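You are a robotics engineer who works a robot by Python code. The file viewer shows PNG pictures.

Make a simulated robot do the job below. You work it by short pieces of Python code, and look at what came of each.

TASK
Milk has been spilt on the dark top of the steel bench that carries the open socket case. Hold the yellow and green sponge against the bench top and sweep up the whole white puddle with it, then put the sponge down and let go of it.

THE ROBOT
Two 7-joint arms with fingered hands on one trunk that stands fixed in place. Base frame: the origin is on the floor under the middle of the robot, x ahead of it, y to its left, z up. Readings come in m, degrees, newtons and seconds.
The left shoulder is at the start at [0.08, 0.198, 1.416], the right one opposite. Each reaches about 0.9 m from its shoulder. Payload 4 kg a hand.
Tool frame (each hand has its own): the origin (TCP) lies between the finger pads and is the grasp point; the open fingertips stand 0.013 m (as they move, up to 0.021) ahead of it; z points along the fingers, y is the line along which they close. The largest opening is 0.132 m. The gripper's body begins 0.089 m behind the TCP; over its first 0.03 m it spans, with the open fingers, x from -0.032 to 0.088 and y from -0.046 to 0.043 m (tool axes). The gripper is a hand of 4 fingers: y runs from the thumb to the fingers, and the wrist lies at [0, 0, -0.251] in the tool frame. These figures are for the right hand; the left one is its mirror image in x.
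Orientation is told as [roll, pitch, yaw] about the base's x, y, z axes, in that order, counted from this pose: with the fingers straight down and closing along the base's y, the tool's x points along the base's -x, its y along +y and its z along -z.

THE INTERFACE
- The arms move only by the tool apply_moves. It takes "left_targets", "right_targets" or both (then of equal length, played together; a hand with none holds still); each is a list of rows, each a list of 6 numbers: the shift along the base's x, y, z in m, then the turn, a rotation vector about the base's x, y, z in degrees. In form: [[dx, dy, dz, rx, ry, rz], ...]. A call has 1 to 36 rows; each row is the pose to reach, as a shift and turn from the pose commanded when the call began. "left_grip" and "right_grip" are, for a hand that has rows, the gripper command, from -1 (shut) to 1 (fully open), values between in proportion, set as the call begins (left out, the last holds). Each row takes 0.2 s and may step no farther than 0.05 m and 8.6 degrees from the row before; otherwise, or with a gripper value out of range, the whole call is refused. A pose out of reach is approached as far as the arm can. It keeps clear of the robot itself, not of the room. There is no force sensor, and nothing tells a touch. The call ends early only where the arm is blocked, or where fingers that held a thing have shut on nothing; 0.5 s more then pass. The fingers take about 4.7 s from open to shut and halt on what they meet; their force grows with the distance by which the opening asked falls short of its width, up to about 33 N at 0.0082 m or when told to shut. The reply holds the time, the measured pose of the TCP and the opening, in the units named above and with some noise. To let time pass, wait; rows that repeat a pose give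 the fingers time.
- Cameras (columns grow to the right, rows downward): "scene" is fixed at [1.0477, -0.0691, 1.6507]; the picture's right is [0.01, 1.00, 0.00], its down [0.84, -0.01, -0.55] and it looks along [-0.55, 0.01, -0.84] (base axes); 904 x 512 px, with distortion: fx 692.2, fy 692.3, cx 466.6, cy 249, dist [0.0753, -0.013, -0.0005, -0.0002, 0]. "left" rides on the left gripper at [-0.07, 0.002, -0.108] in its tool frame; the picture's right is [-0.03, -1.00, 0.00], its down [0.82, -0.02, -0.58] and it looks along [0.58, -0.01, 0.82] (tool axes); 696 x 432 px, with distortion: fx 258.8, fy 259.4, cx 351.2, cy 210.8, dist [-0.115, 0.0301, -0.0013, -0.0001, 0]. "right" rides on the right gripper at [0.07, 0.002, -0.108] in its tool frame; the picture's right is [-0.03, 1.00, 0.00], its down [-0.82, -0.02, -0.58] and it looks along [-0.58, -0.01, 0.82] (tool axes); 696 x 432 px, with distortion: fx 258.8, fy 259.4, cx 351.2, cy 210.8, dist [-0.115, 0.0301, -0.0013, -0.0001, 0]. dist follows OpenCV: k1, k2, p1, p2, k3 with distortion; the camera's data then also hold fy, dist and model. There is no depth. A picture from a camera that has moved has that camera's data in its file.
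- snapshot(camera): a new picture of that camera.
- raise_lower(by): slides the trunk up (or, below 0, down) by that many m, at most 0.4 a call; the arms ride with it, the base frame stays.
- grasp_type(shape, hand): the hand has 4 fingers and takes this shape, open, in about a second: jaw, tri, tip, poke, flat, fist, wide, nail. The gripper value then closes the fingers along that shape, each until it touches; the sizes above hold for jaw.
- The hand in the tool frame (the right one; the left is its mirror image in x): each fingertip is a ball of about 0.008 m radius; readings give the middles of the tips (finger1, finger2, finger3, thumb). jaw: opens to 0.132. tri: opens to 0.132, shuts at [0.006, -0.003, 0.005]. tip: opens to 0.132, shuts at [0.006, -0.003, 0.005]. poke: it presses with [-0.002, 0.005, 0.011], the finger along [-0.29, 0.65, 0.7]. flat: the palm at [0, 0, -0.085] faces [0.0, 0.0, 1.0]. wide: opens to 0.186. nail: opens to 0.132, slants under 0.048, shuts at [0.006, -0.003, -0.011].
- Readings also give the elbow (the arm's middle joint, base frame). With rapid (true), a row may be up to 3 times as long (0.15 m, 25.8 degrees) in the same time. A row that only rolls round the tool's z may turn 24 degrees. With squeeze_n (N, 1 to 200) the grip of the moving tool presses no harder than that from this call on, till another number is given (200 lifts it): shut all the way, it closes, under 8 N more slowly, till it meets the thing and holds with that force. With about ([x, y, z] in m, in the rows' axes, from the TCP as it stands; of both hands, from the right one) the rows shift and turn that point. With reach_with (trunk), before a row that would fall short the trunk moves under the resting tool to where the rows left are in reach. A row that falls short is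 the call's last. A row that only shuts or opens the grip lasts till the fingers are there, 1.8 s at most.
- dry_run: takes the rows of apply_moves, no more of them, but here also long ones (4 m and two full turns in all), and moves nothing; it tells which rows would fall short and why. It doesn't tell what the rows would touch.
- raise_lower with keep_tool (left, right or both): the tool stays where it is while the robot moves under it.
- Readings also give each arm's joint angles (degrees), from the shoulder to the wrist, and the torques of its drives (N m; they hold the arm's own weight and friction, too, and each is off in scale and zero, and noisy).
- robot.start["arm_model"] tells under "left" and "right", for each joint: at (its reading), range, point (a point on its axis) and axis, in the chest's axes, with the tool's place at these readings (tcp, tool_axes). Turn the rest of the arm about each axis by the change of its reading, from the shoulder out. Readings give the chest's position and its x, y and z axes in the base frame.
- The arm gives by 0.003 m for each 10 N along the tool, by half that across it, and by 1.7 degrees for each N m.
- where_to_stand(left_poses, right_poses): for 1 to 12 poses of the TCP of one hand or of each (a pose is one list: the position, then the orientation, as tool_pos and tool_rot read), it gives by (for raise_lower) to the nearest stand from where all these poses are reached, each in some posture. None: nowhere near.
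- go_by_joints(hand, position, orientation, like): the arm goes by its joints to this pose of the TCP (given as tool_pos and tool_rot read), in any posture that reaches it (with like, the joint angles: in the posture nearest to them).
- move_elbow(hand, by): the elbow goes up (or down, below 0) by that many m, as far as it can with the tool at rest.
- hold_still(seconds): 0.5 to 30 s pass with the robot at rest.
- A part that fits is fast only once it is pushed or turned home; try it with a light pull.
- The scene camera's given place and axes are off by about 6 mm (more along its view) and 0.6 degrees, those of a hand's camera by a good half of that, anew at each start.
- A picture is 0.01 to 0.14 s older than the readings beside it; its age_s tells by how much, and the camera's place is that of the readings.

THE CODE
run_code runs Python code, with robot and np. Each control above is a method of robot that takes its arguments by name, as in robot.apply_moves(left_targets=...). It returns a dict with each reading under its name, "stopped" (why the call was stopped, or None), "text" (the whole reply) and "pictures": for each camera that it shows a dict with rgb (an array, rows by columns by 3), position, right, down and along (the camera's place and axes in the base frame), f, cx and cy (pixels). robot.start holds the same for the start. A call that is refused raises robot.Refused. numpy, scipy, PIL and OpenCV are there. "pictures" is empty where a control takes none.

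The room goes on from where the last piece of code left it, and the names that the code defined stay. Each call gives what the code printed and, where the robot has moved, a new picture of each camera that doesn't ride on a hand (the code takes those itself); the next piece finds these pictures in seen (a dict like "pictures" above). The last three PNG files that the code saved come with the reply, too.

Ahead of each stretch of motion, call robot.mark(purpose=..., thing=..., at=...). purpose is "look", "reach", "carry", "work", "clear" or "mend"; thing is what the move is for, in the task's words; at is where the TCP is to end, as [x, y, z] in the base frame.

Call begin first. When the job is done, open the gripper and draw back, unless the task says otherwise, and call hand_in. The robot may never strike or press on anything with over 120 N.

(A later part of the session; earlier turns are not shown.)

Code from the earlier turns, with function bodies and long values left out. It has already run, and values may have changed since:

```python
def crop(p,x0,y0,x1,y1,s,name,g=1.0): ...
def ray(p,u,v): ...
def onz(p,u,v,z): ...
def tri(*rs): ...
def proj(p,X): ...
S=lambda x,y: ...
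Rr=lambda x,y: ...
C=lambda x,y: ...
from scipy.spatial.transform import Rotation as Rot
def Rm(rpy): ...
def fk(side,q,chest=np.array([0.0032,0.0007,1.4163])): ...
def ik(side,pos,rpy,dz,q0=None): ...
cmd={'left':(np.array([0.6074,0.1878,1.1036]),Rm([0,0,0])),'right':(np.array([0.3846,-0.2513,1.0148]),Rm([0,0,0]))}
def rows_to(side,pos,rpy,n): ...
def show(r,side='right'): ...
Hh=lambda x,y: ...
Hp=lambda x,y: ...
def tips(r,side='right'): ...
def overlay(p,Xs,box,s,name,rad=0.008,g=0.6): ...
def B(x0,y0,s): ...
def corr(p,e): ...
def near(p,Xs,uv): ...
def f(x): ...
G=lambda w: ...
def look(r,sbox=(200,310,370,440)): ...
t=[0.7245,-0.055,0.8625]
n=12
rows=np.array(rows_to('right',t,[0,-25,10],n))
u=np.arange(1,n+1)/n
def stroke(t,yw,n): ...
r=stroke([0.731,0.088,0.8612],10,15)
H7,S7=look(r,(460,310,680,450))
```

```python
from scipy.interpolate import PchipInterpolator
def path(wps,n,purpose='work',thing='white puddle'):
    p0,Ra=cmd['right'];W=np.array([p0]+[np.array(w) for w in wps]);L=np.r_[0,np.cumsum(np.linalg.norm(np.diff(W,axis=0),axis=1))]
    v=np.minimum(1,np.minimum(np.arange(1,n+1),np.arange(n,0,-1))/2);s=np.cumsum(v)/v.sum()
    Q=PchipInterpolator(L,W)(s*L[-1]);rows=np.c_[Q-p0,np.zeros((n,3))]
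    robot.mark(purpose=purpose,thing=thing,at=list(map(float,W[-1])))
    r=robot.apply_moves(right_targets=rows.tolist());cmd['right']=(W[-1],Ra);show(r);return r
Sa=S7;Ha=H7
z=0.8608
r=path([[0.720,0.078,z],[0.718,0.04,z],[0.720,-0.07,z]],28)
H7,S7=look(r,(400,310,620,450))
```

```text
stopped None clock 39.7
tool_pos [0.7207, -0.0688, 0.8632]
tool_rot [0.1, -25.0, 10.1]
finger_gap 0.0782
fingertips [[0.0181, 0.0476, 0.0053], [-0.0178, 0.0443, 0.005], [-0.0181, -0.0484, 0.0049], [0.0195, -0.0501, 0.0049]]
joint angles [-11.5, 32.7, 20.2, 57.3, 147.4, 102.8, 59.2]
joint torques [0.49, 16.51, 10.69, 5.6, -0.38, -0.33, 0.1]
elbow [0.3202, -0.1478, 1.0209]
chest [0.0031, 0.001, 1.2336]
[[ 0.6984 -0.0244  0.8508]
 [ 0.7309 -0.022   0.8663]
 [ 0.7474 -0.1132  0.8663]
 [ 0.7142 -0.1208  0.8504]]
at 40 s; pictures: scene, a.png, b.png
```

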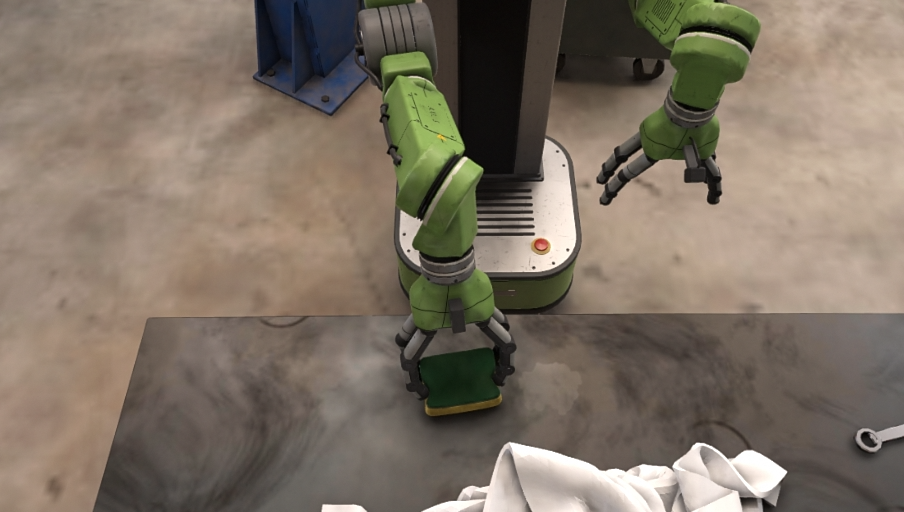

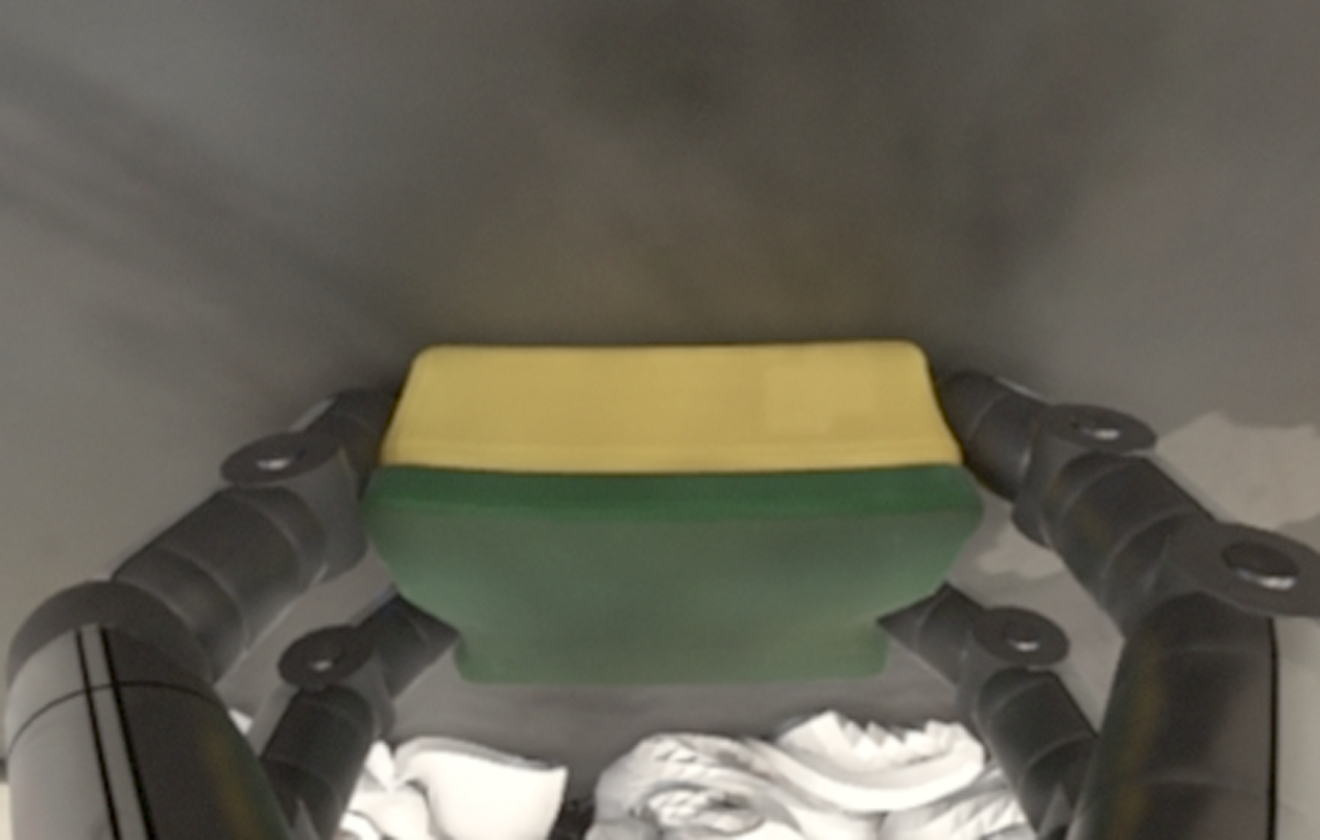

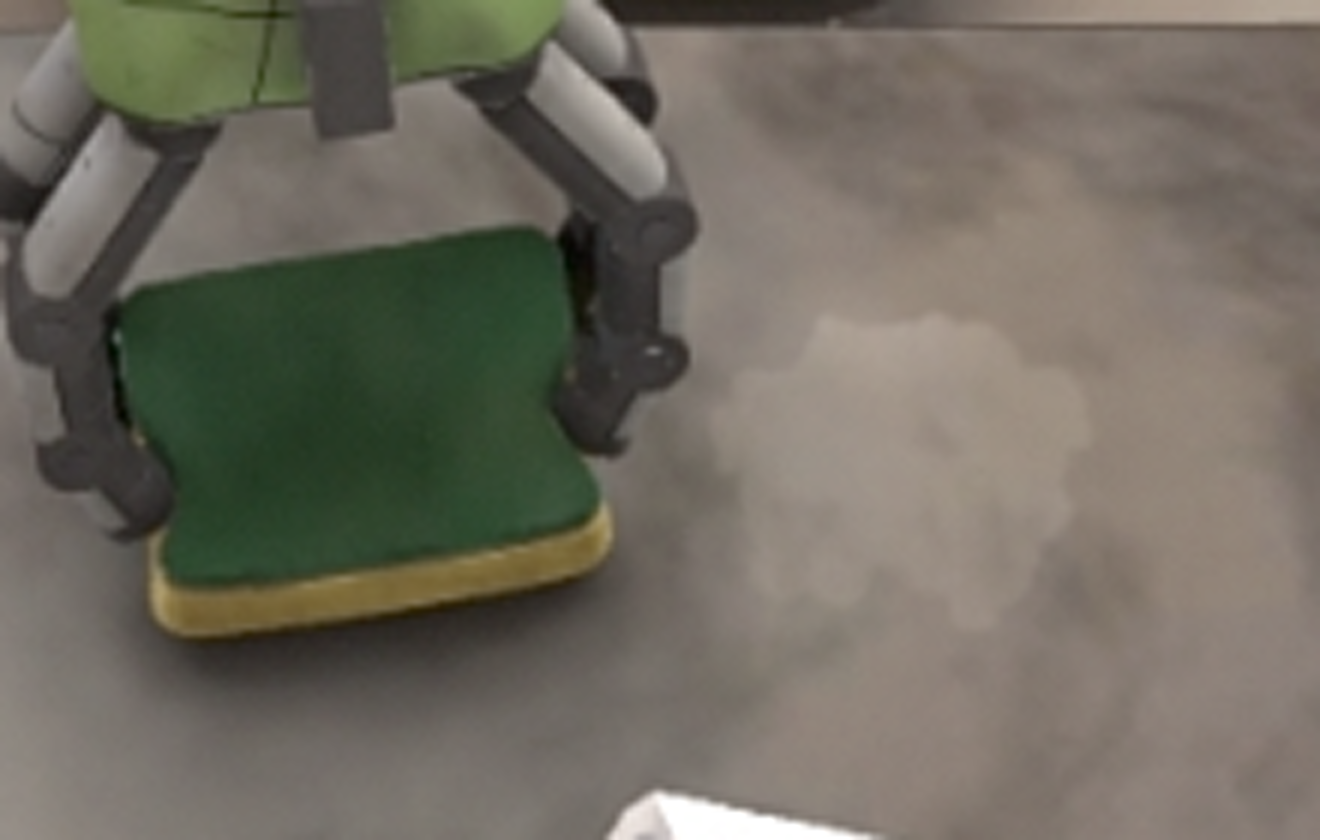

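```python
import time
def contrast(p):
    a=p['rgb'].astype(float).mean(2)
    return round(a[375:400,535:568].mean()/a[370:400,592:612].mean(),3)
print(contrast(S7))
for i in range(4):
    time.sleep(2.0)
    Sx=robot.snapshot(camera='scene')['pictures']['scene'];print(contrast(Sx))
H8,S8=look(r,(400,310,620,450))
```

```text
1.143
1.141
1.14
1.142
1.141
[[ 0.6984 -0.0244  0.8508]
 [ 0.7309 -0.022   0.8663]
 [ 0.7474 -0.1132  0.8663]
 [ 0.7142 -0.1208  0.8504]]
at 40 s; pictures: a.png, b.png
```

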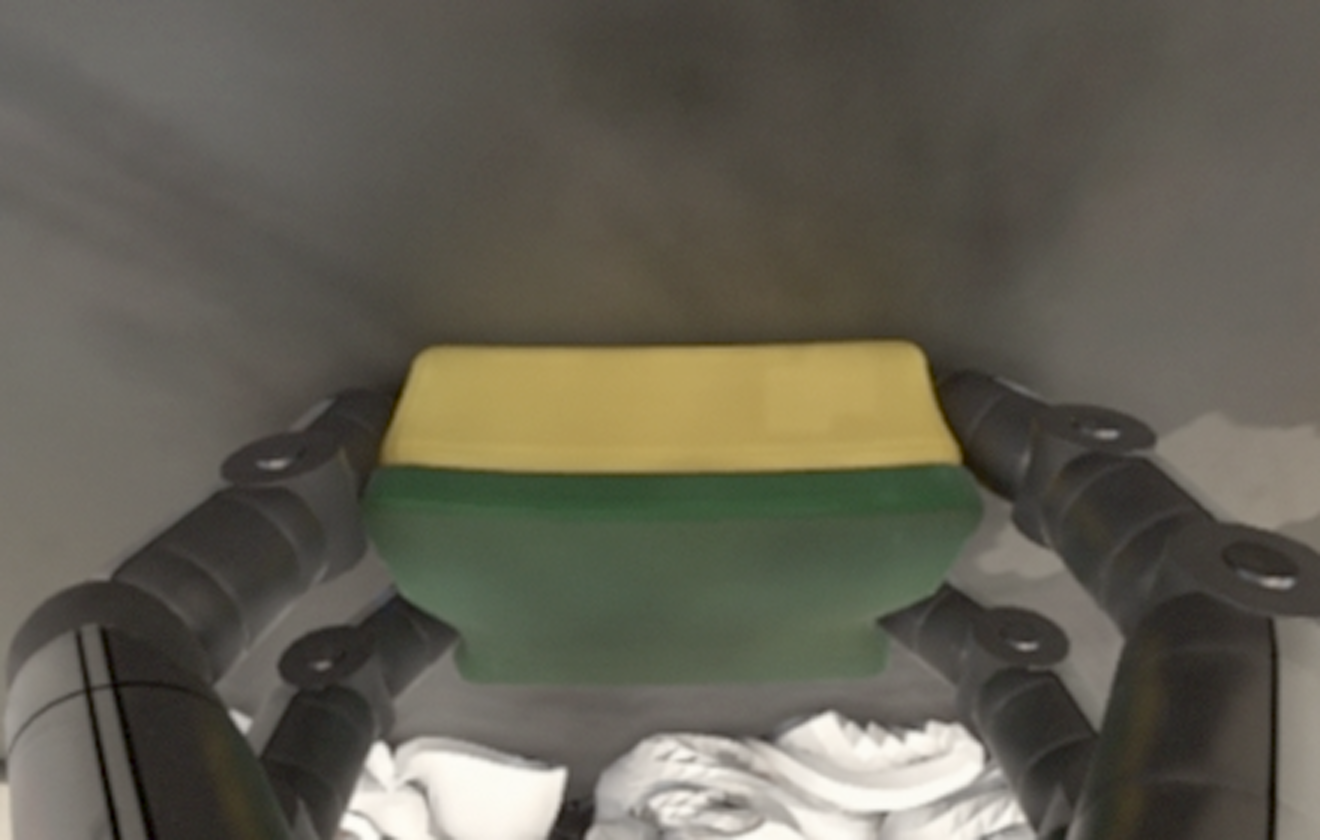

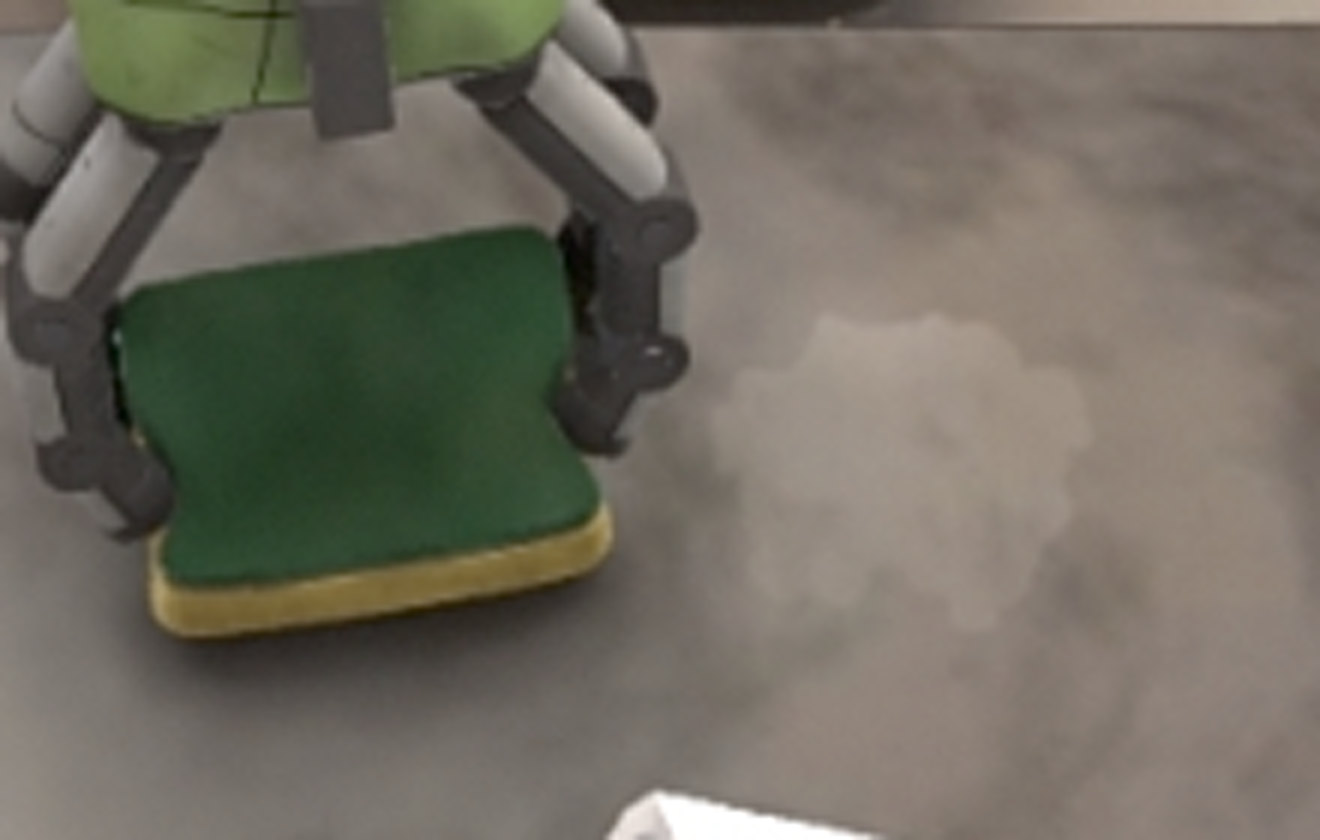

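```python
robot.mark(purpose='look',thing='white puddle',at=list(map(float,cmd['right'][0])))
r=robot.hold_still(seconds=2)
H8,S8=look(r,(400,310,620,450));print(contrast(S8))
```

```text
[[ 0.6984 -0.0244  0.8508]
 [ 0.7309 -0.022   0.8663]
 [ 0.7474 -0.1132  0.8665]
 [ 0.7141 -0.1209  0.8506]]
1.119
at 42 s; pictures: scene, a.png, b.png
```

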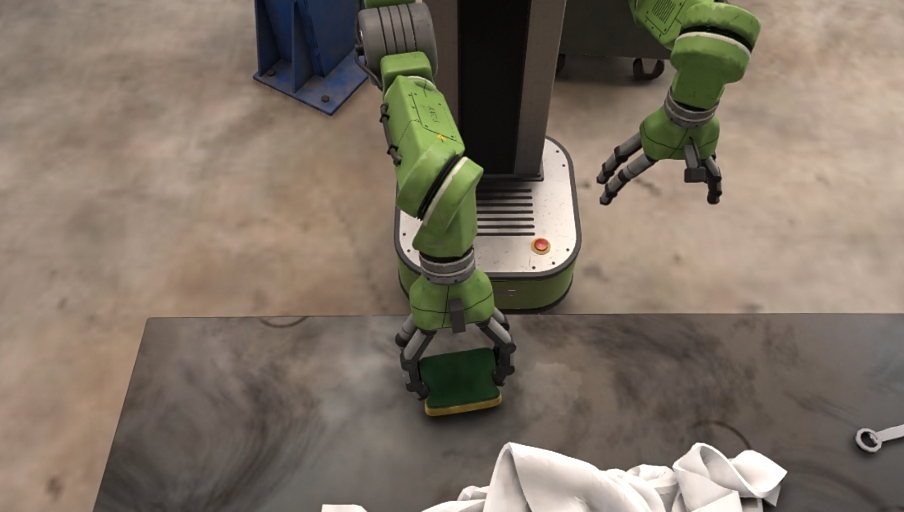

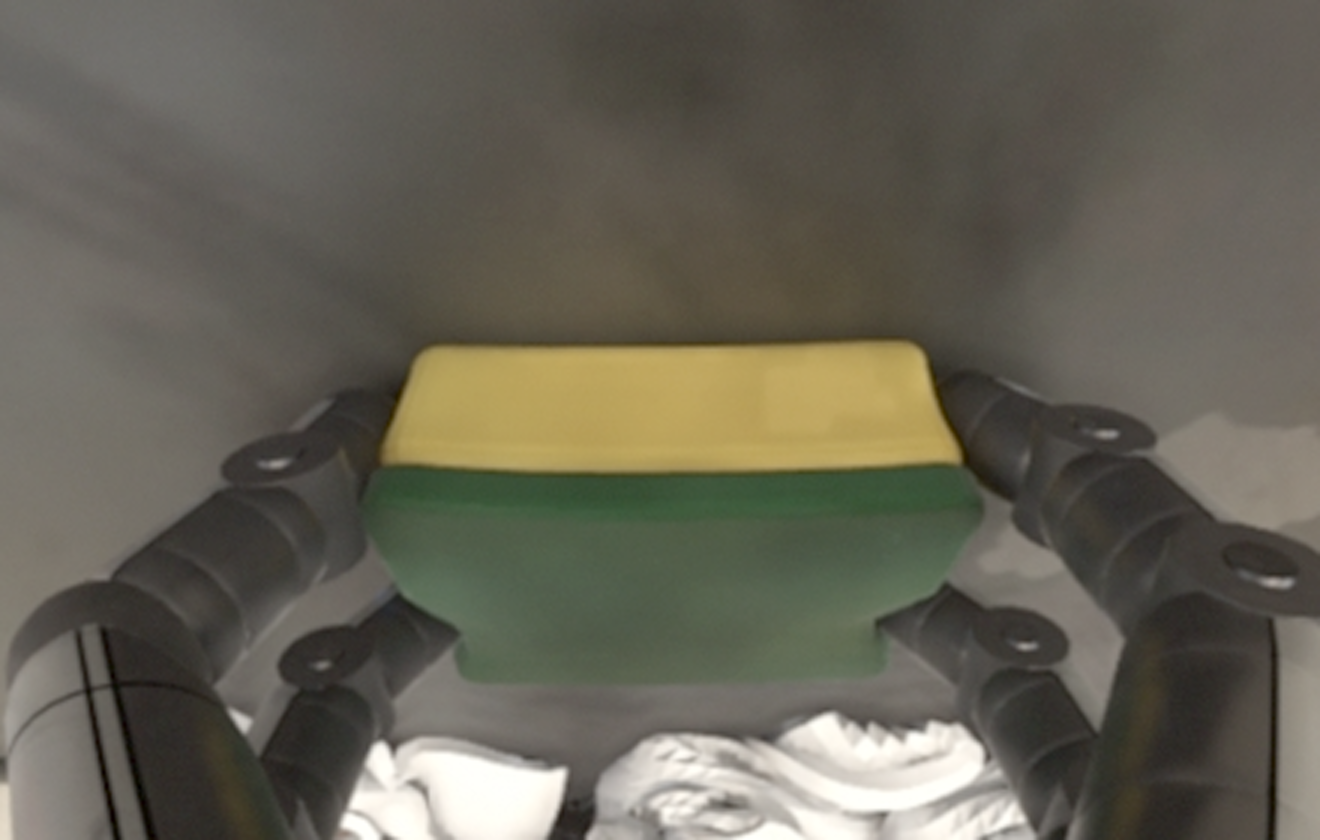

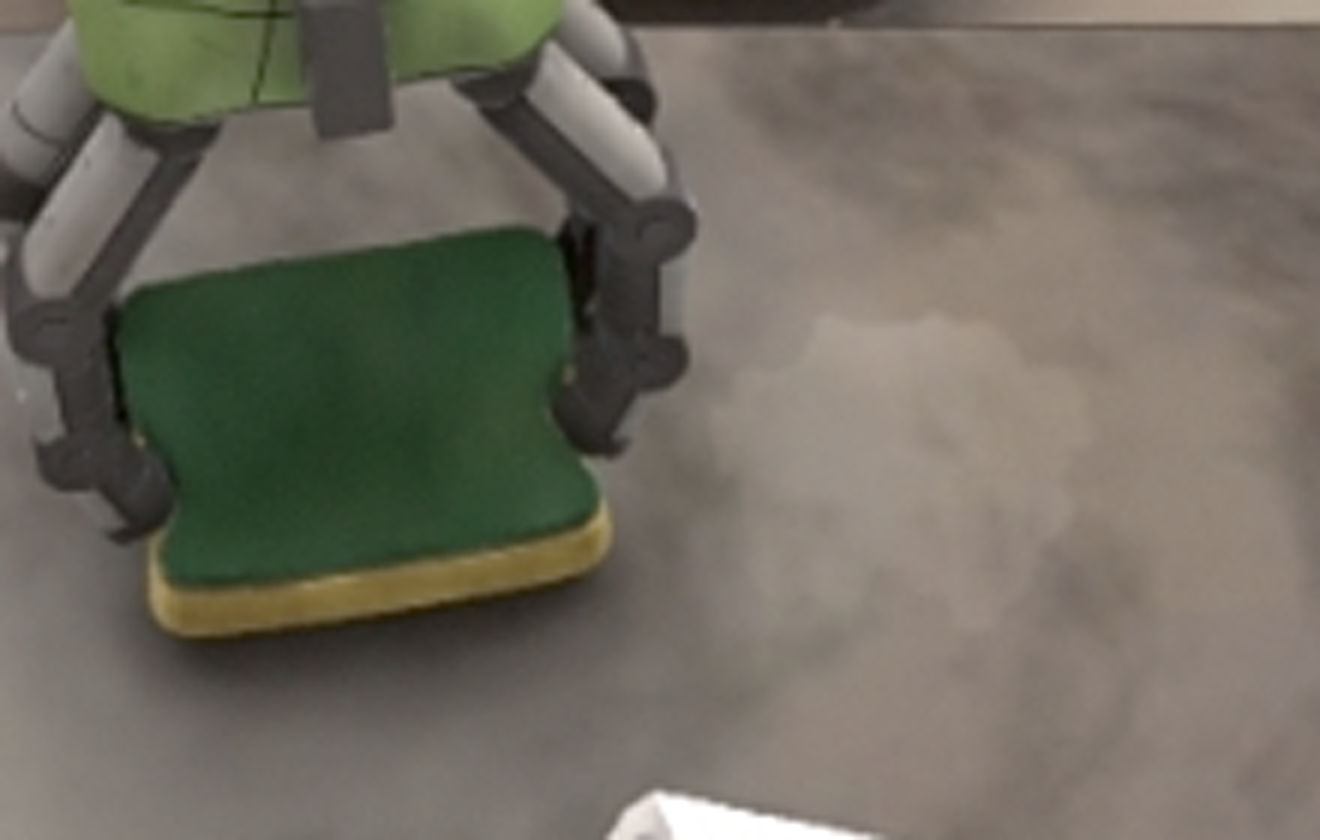

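```python
t=[0.722,-0.273,0.8638]
n=12
rows=np.array(rows_to('right',t,[0,-25,10],n));u=np.arange(1,n+1)/n;rows[:,2]+=0.022*np.sin(np.pi*u)
robot.mark(purpose='carry',thing='yellow and green sponge',at=t)
r=robot.apply_moves(right_targets=rows.tolist())
cmd['right']=(np.array(t),Rm([0,-25,10]));show(r)
H9,S9=look(r,(400,310,660,450));print(contrast(S9))
```

```text
stopped None clock 44.4
tool_pos [0.7217, -0.2723, 0.8651]
tool_rot [0.2, -25.0, 10.2]
finger_gap 0.0782
fingertips [[0.018, 0.0457, 0.0062], [-0.0172, 0.0444, 0.0062], [-0.0185, -0.0471, 0.0045], [0.0195, -0.0501, 0.0049]]
joint angles [9.9, 32.0, 21.6, 56.8, 155.3, 105.0, 38.1]
joint torques [-0.43, 16.61, 11.88, 6.82, -0.1, -0.3, 0.2]
elbow [0.3227, -0.2412, 1.0199]
chest [0.0024, -0.0007, 1.2332]
[[ 0.7001 -0.2297  0.852 ]
 [ 0.7317 -0.2254  0.8669]
 [ 0.7485 -0.3153  0.8687]
 [ 0.7153 -0.3243  0.8523]]
1.145
at 44 s; pictures: scene, a.png, b.png
```

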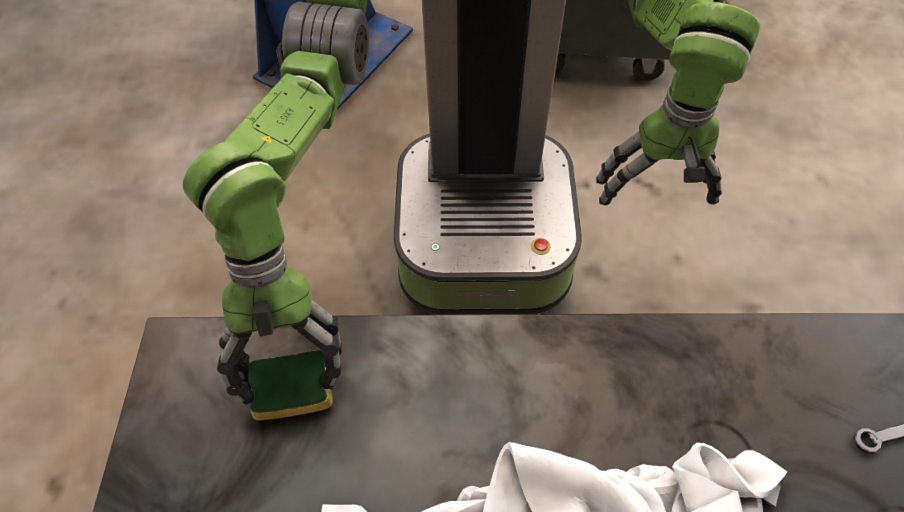

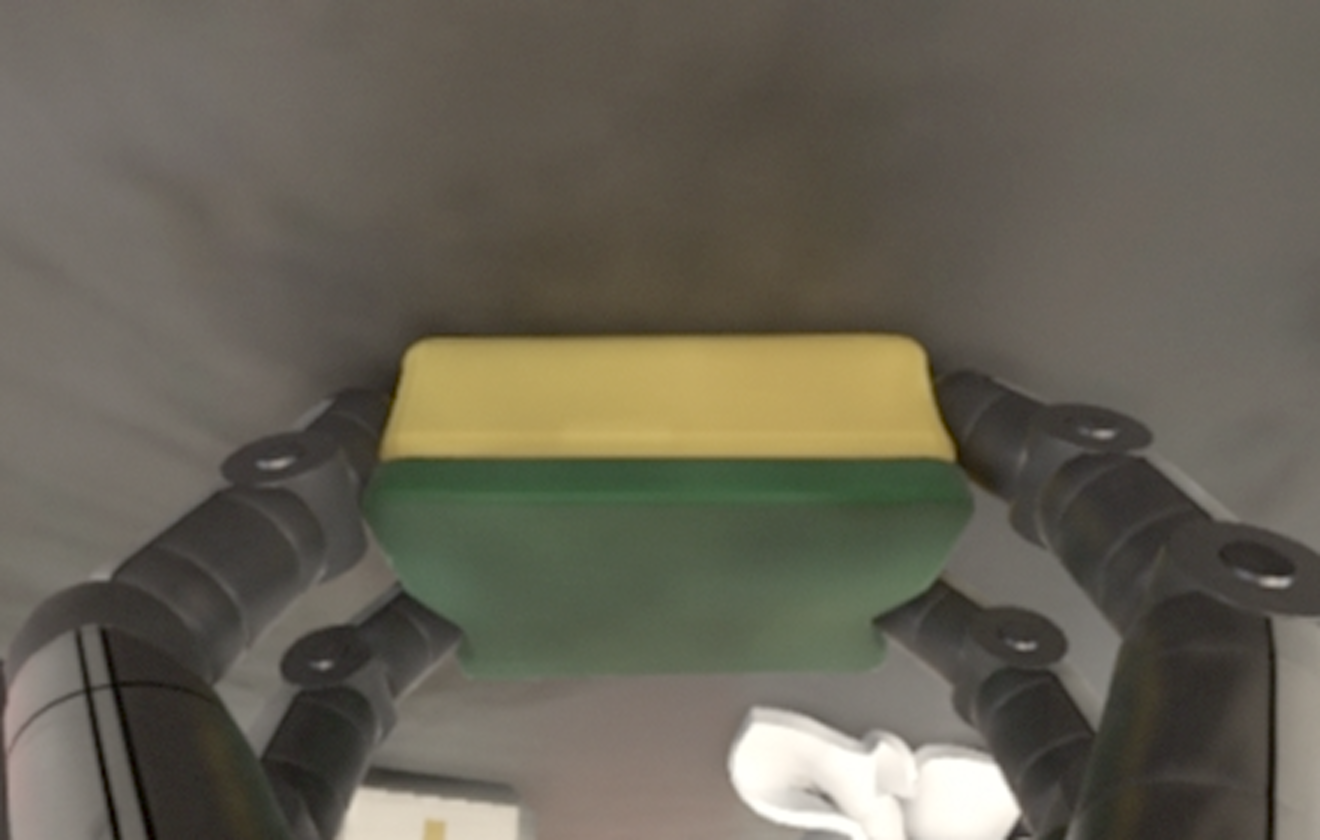

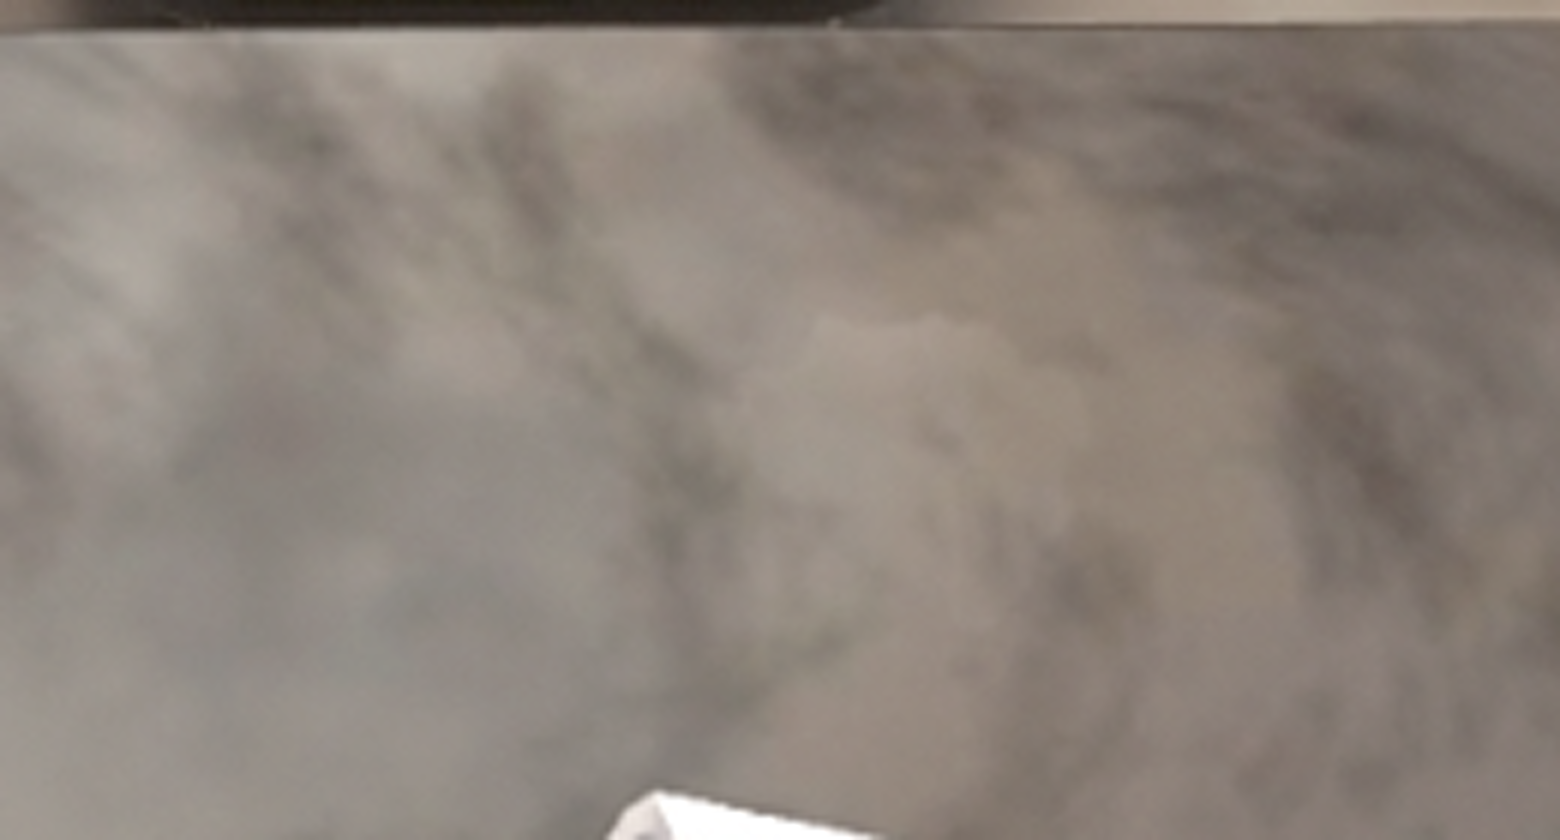

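```python
t=[0.67,-0.282,0.97]
robot.mark(purpose='clear',thing='yellow and green sponge',at=t)
r=robot.apply_moves(right_targets=[[0]*6],right_grip=1.0);print(r['right_finger_gap'])
if r['right_finger_gap']>0.104:
    r=robot.apply_moves(right_targets=rows_to('right',t,[0,-25,10],7))
    cmd['right']=(np.array(t),Rm([0,-25,10]))
show(r)
H9,S9=look(r,(400,310,660,450))
overlay(H9,[],(0,0,696,432),2,'a.png',g=0.8)
```

```text
0.1311
stopped None clock 47.4
tool_pos [0.6708, -0.2827, 0.9692]
tool_rot [0.1, -25.0, 10.1]
finger_gap 0.1311
fingertips [[0.0171, 0.0741, 0.0046], [-0.0184, 0.0731, 0.0046], [-0.018, -0.0742, 0.005], [0.019, -0.074, 0.005]]
joint angles [12.1, 23.7, 39.4, 65.6, 140.6, 132.8, 23.4]
joint torques [-0.94, 16.73, 12.15, 6.09, 0.02, -0.1, 0.1]
elbow [0.31, -0.2471, 1.0355]
chest [0.0024, -0.001, 1.2331]
[[ 0.6444 -0.2121  0.9579]
 [ 0.6763 -0.2075  0.9729]
 [ 0.702  -0.3525  0.9722]
 [ 0.669  -0.3582  0.9565]]
at 47 s; pictures: scene, b.png, a.png
```

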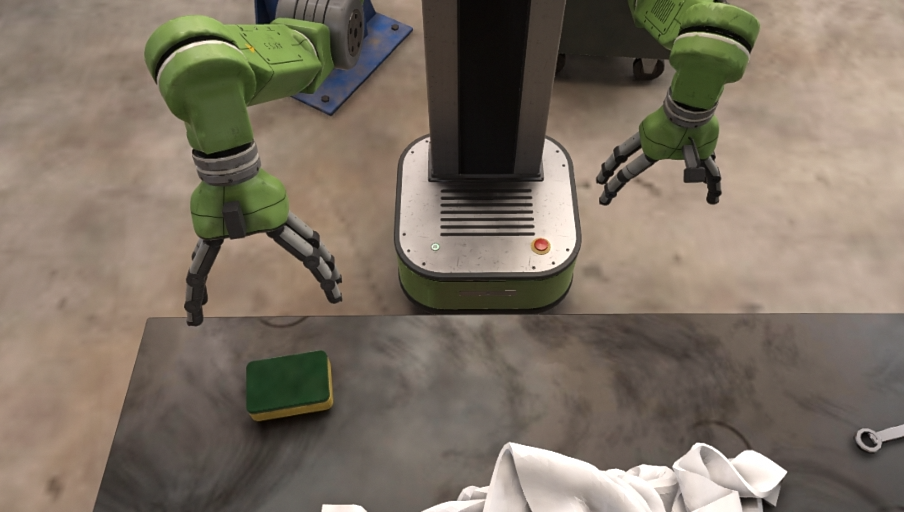

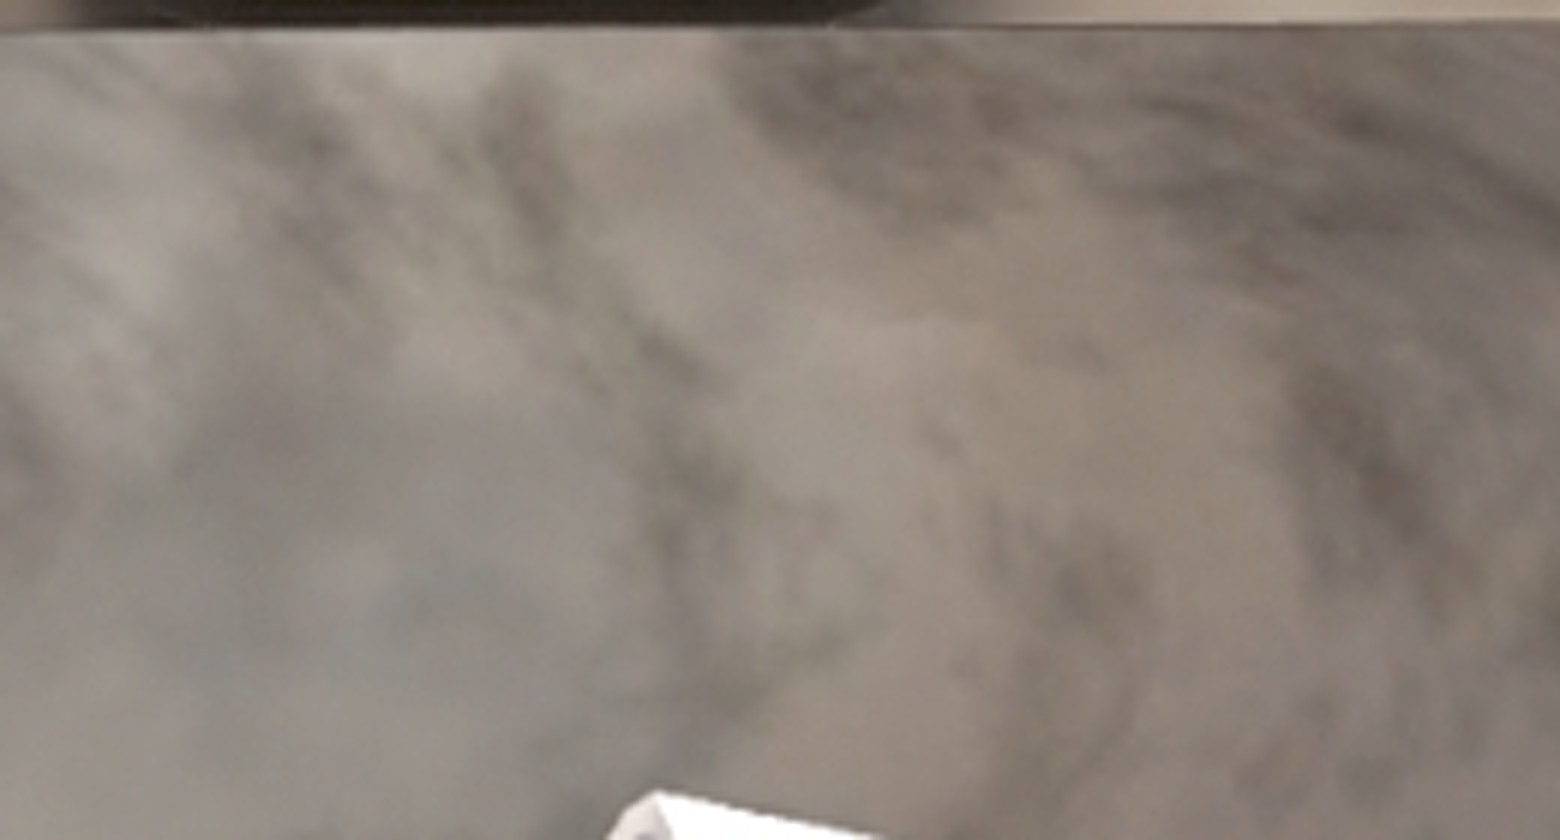

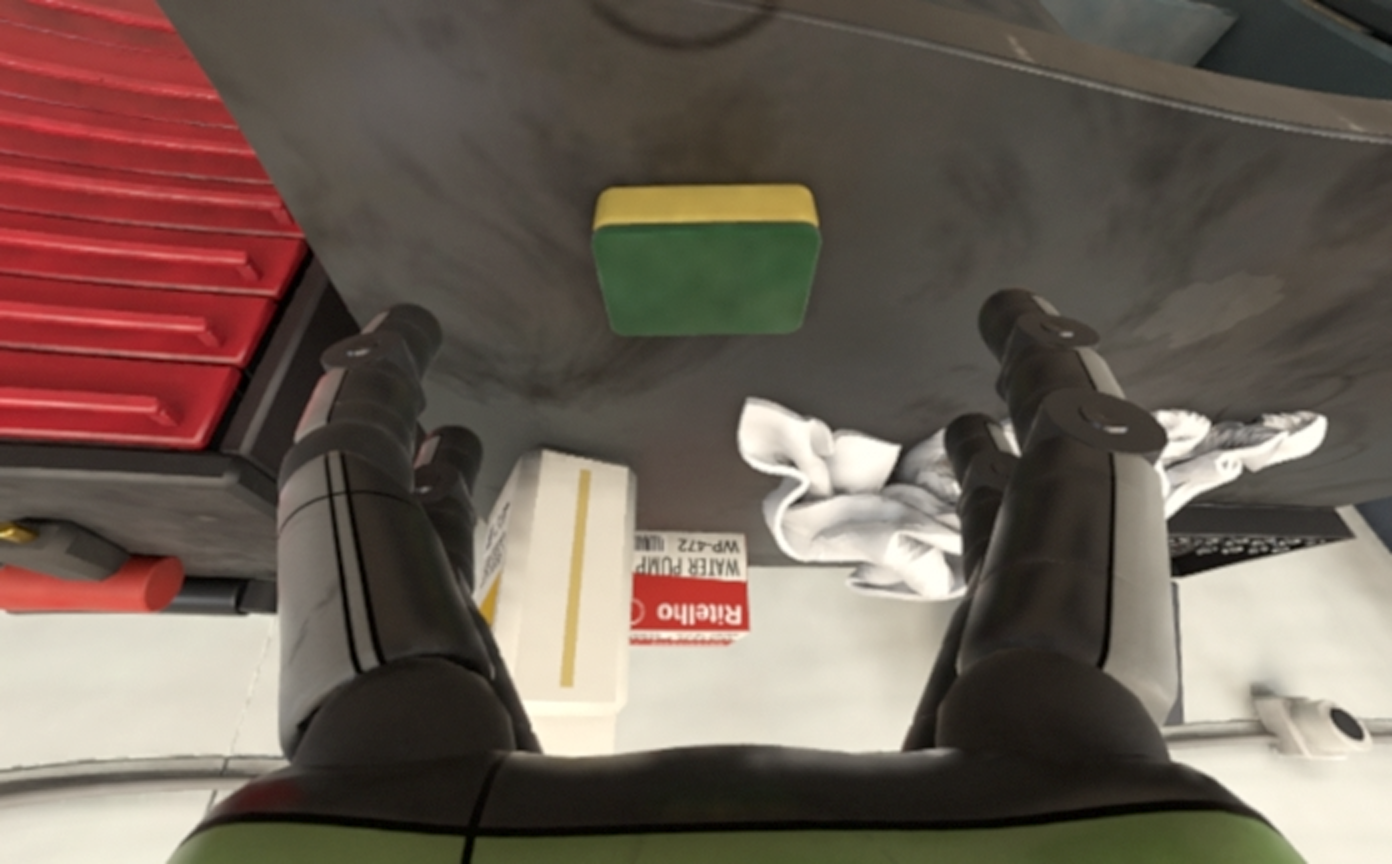

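Request:
hand_in()

```text
Handed in.
```

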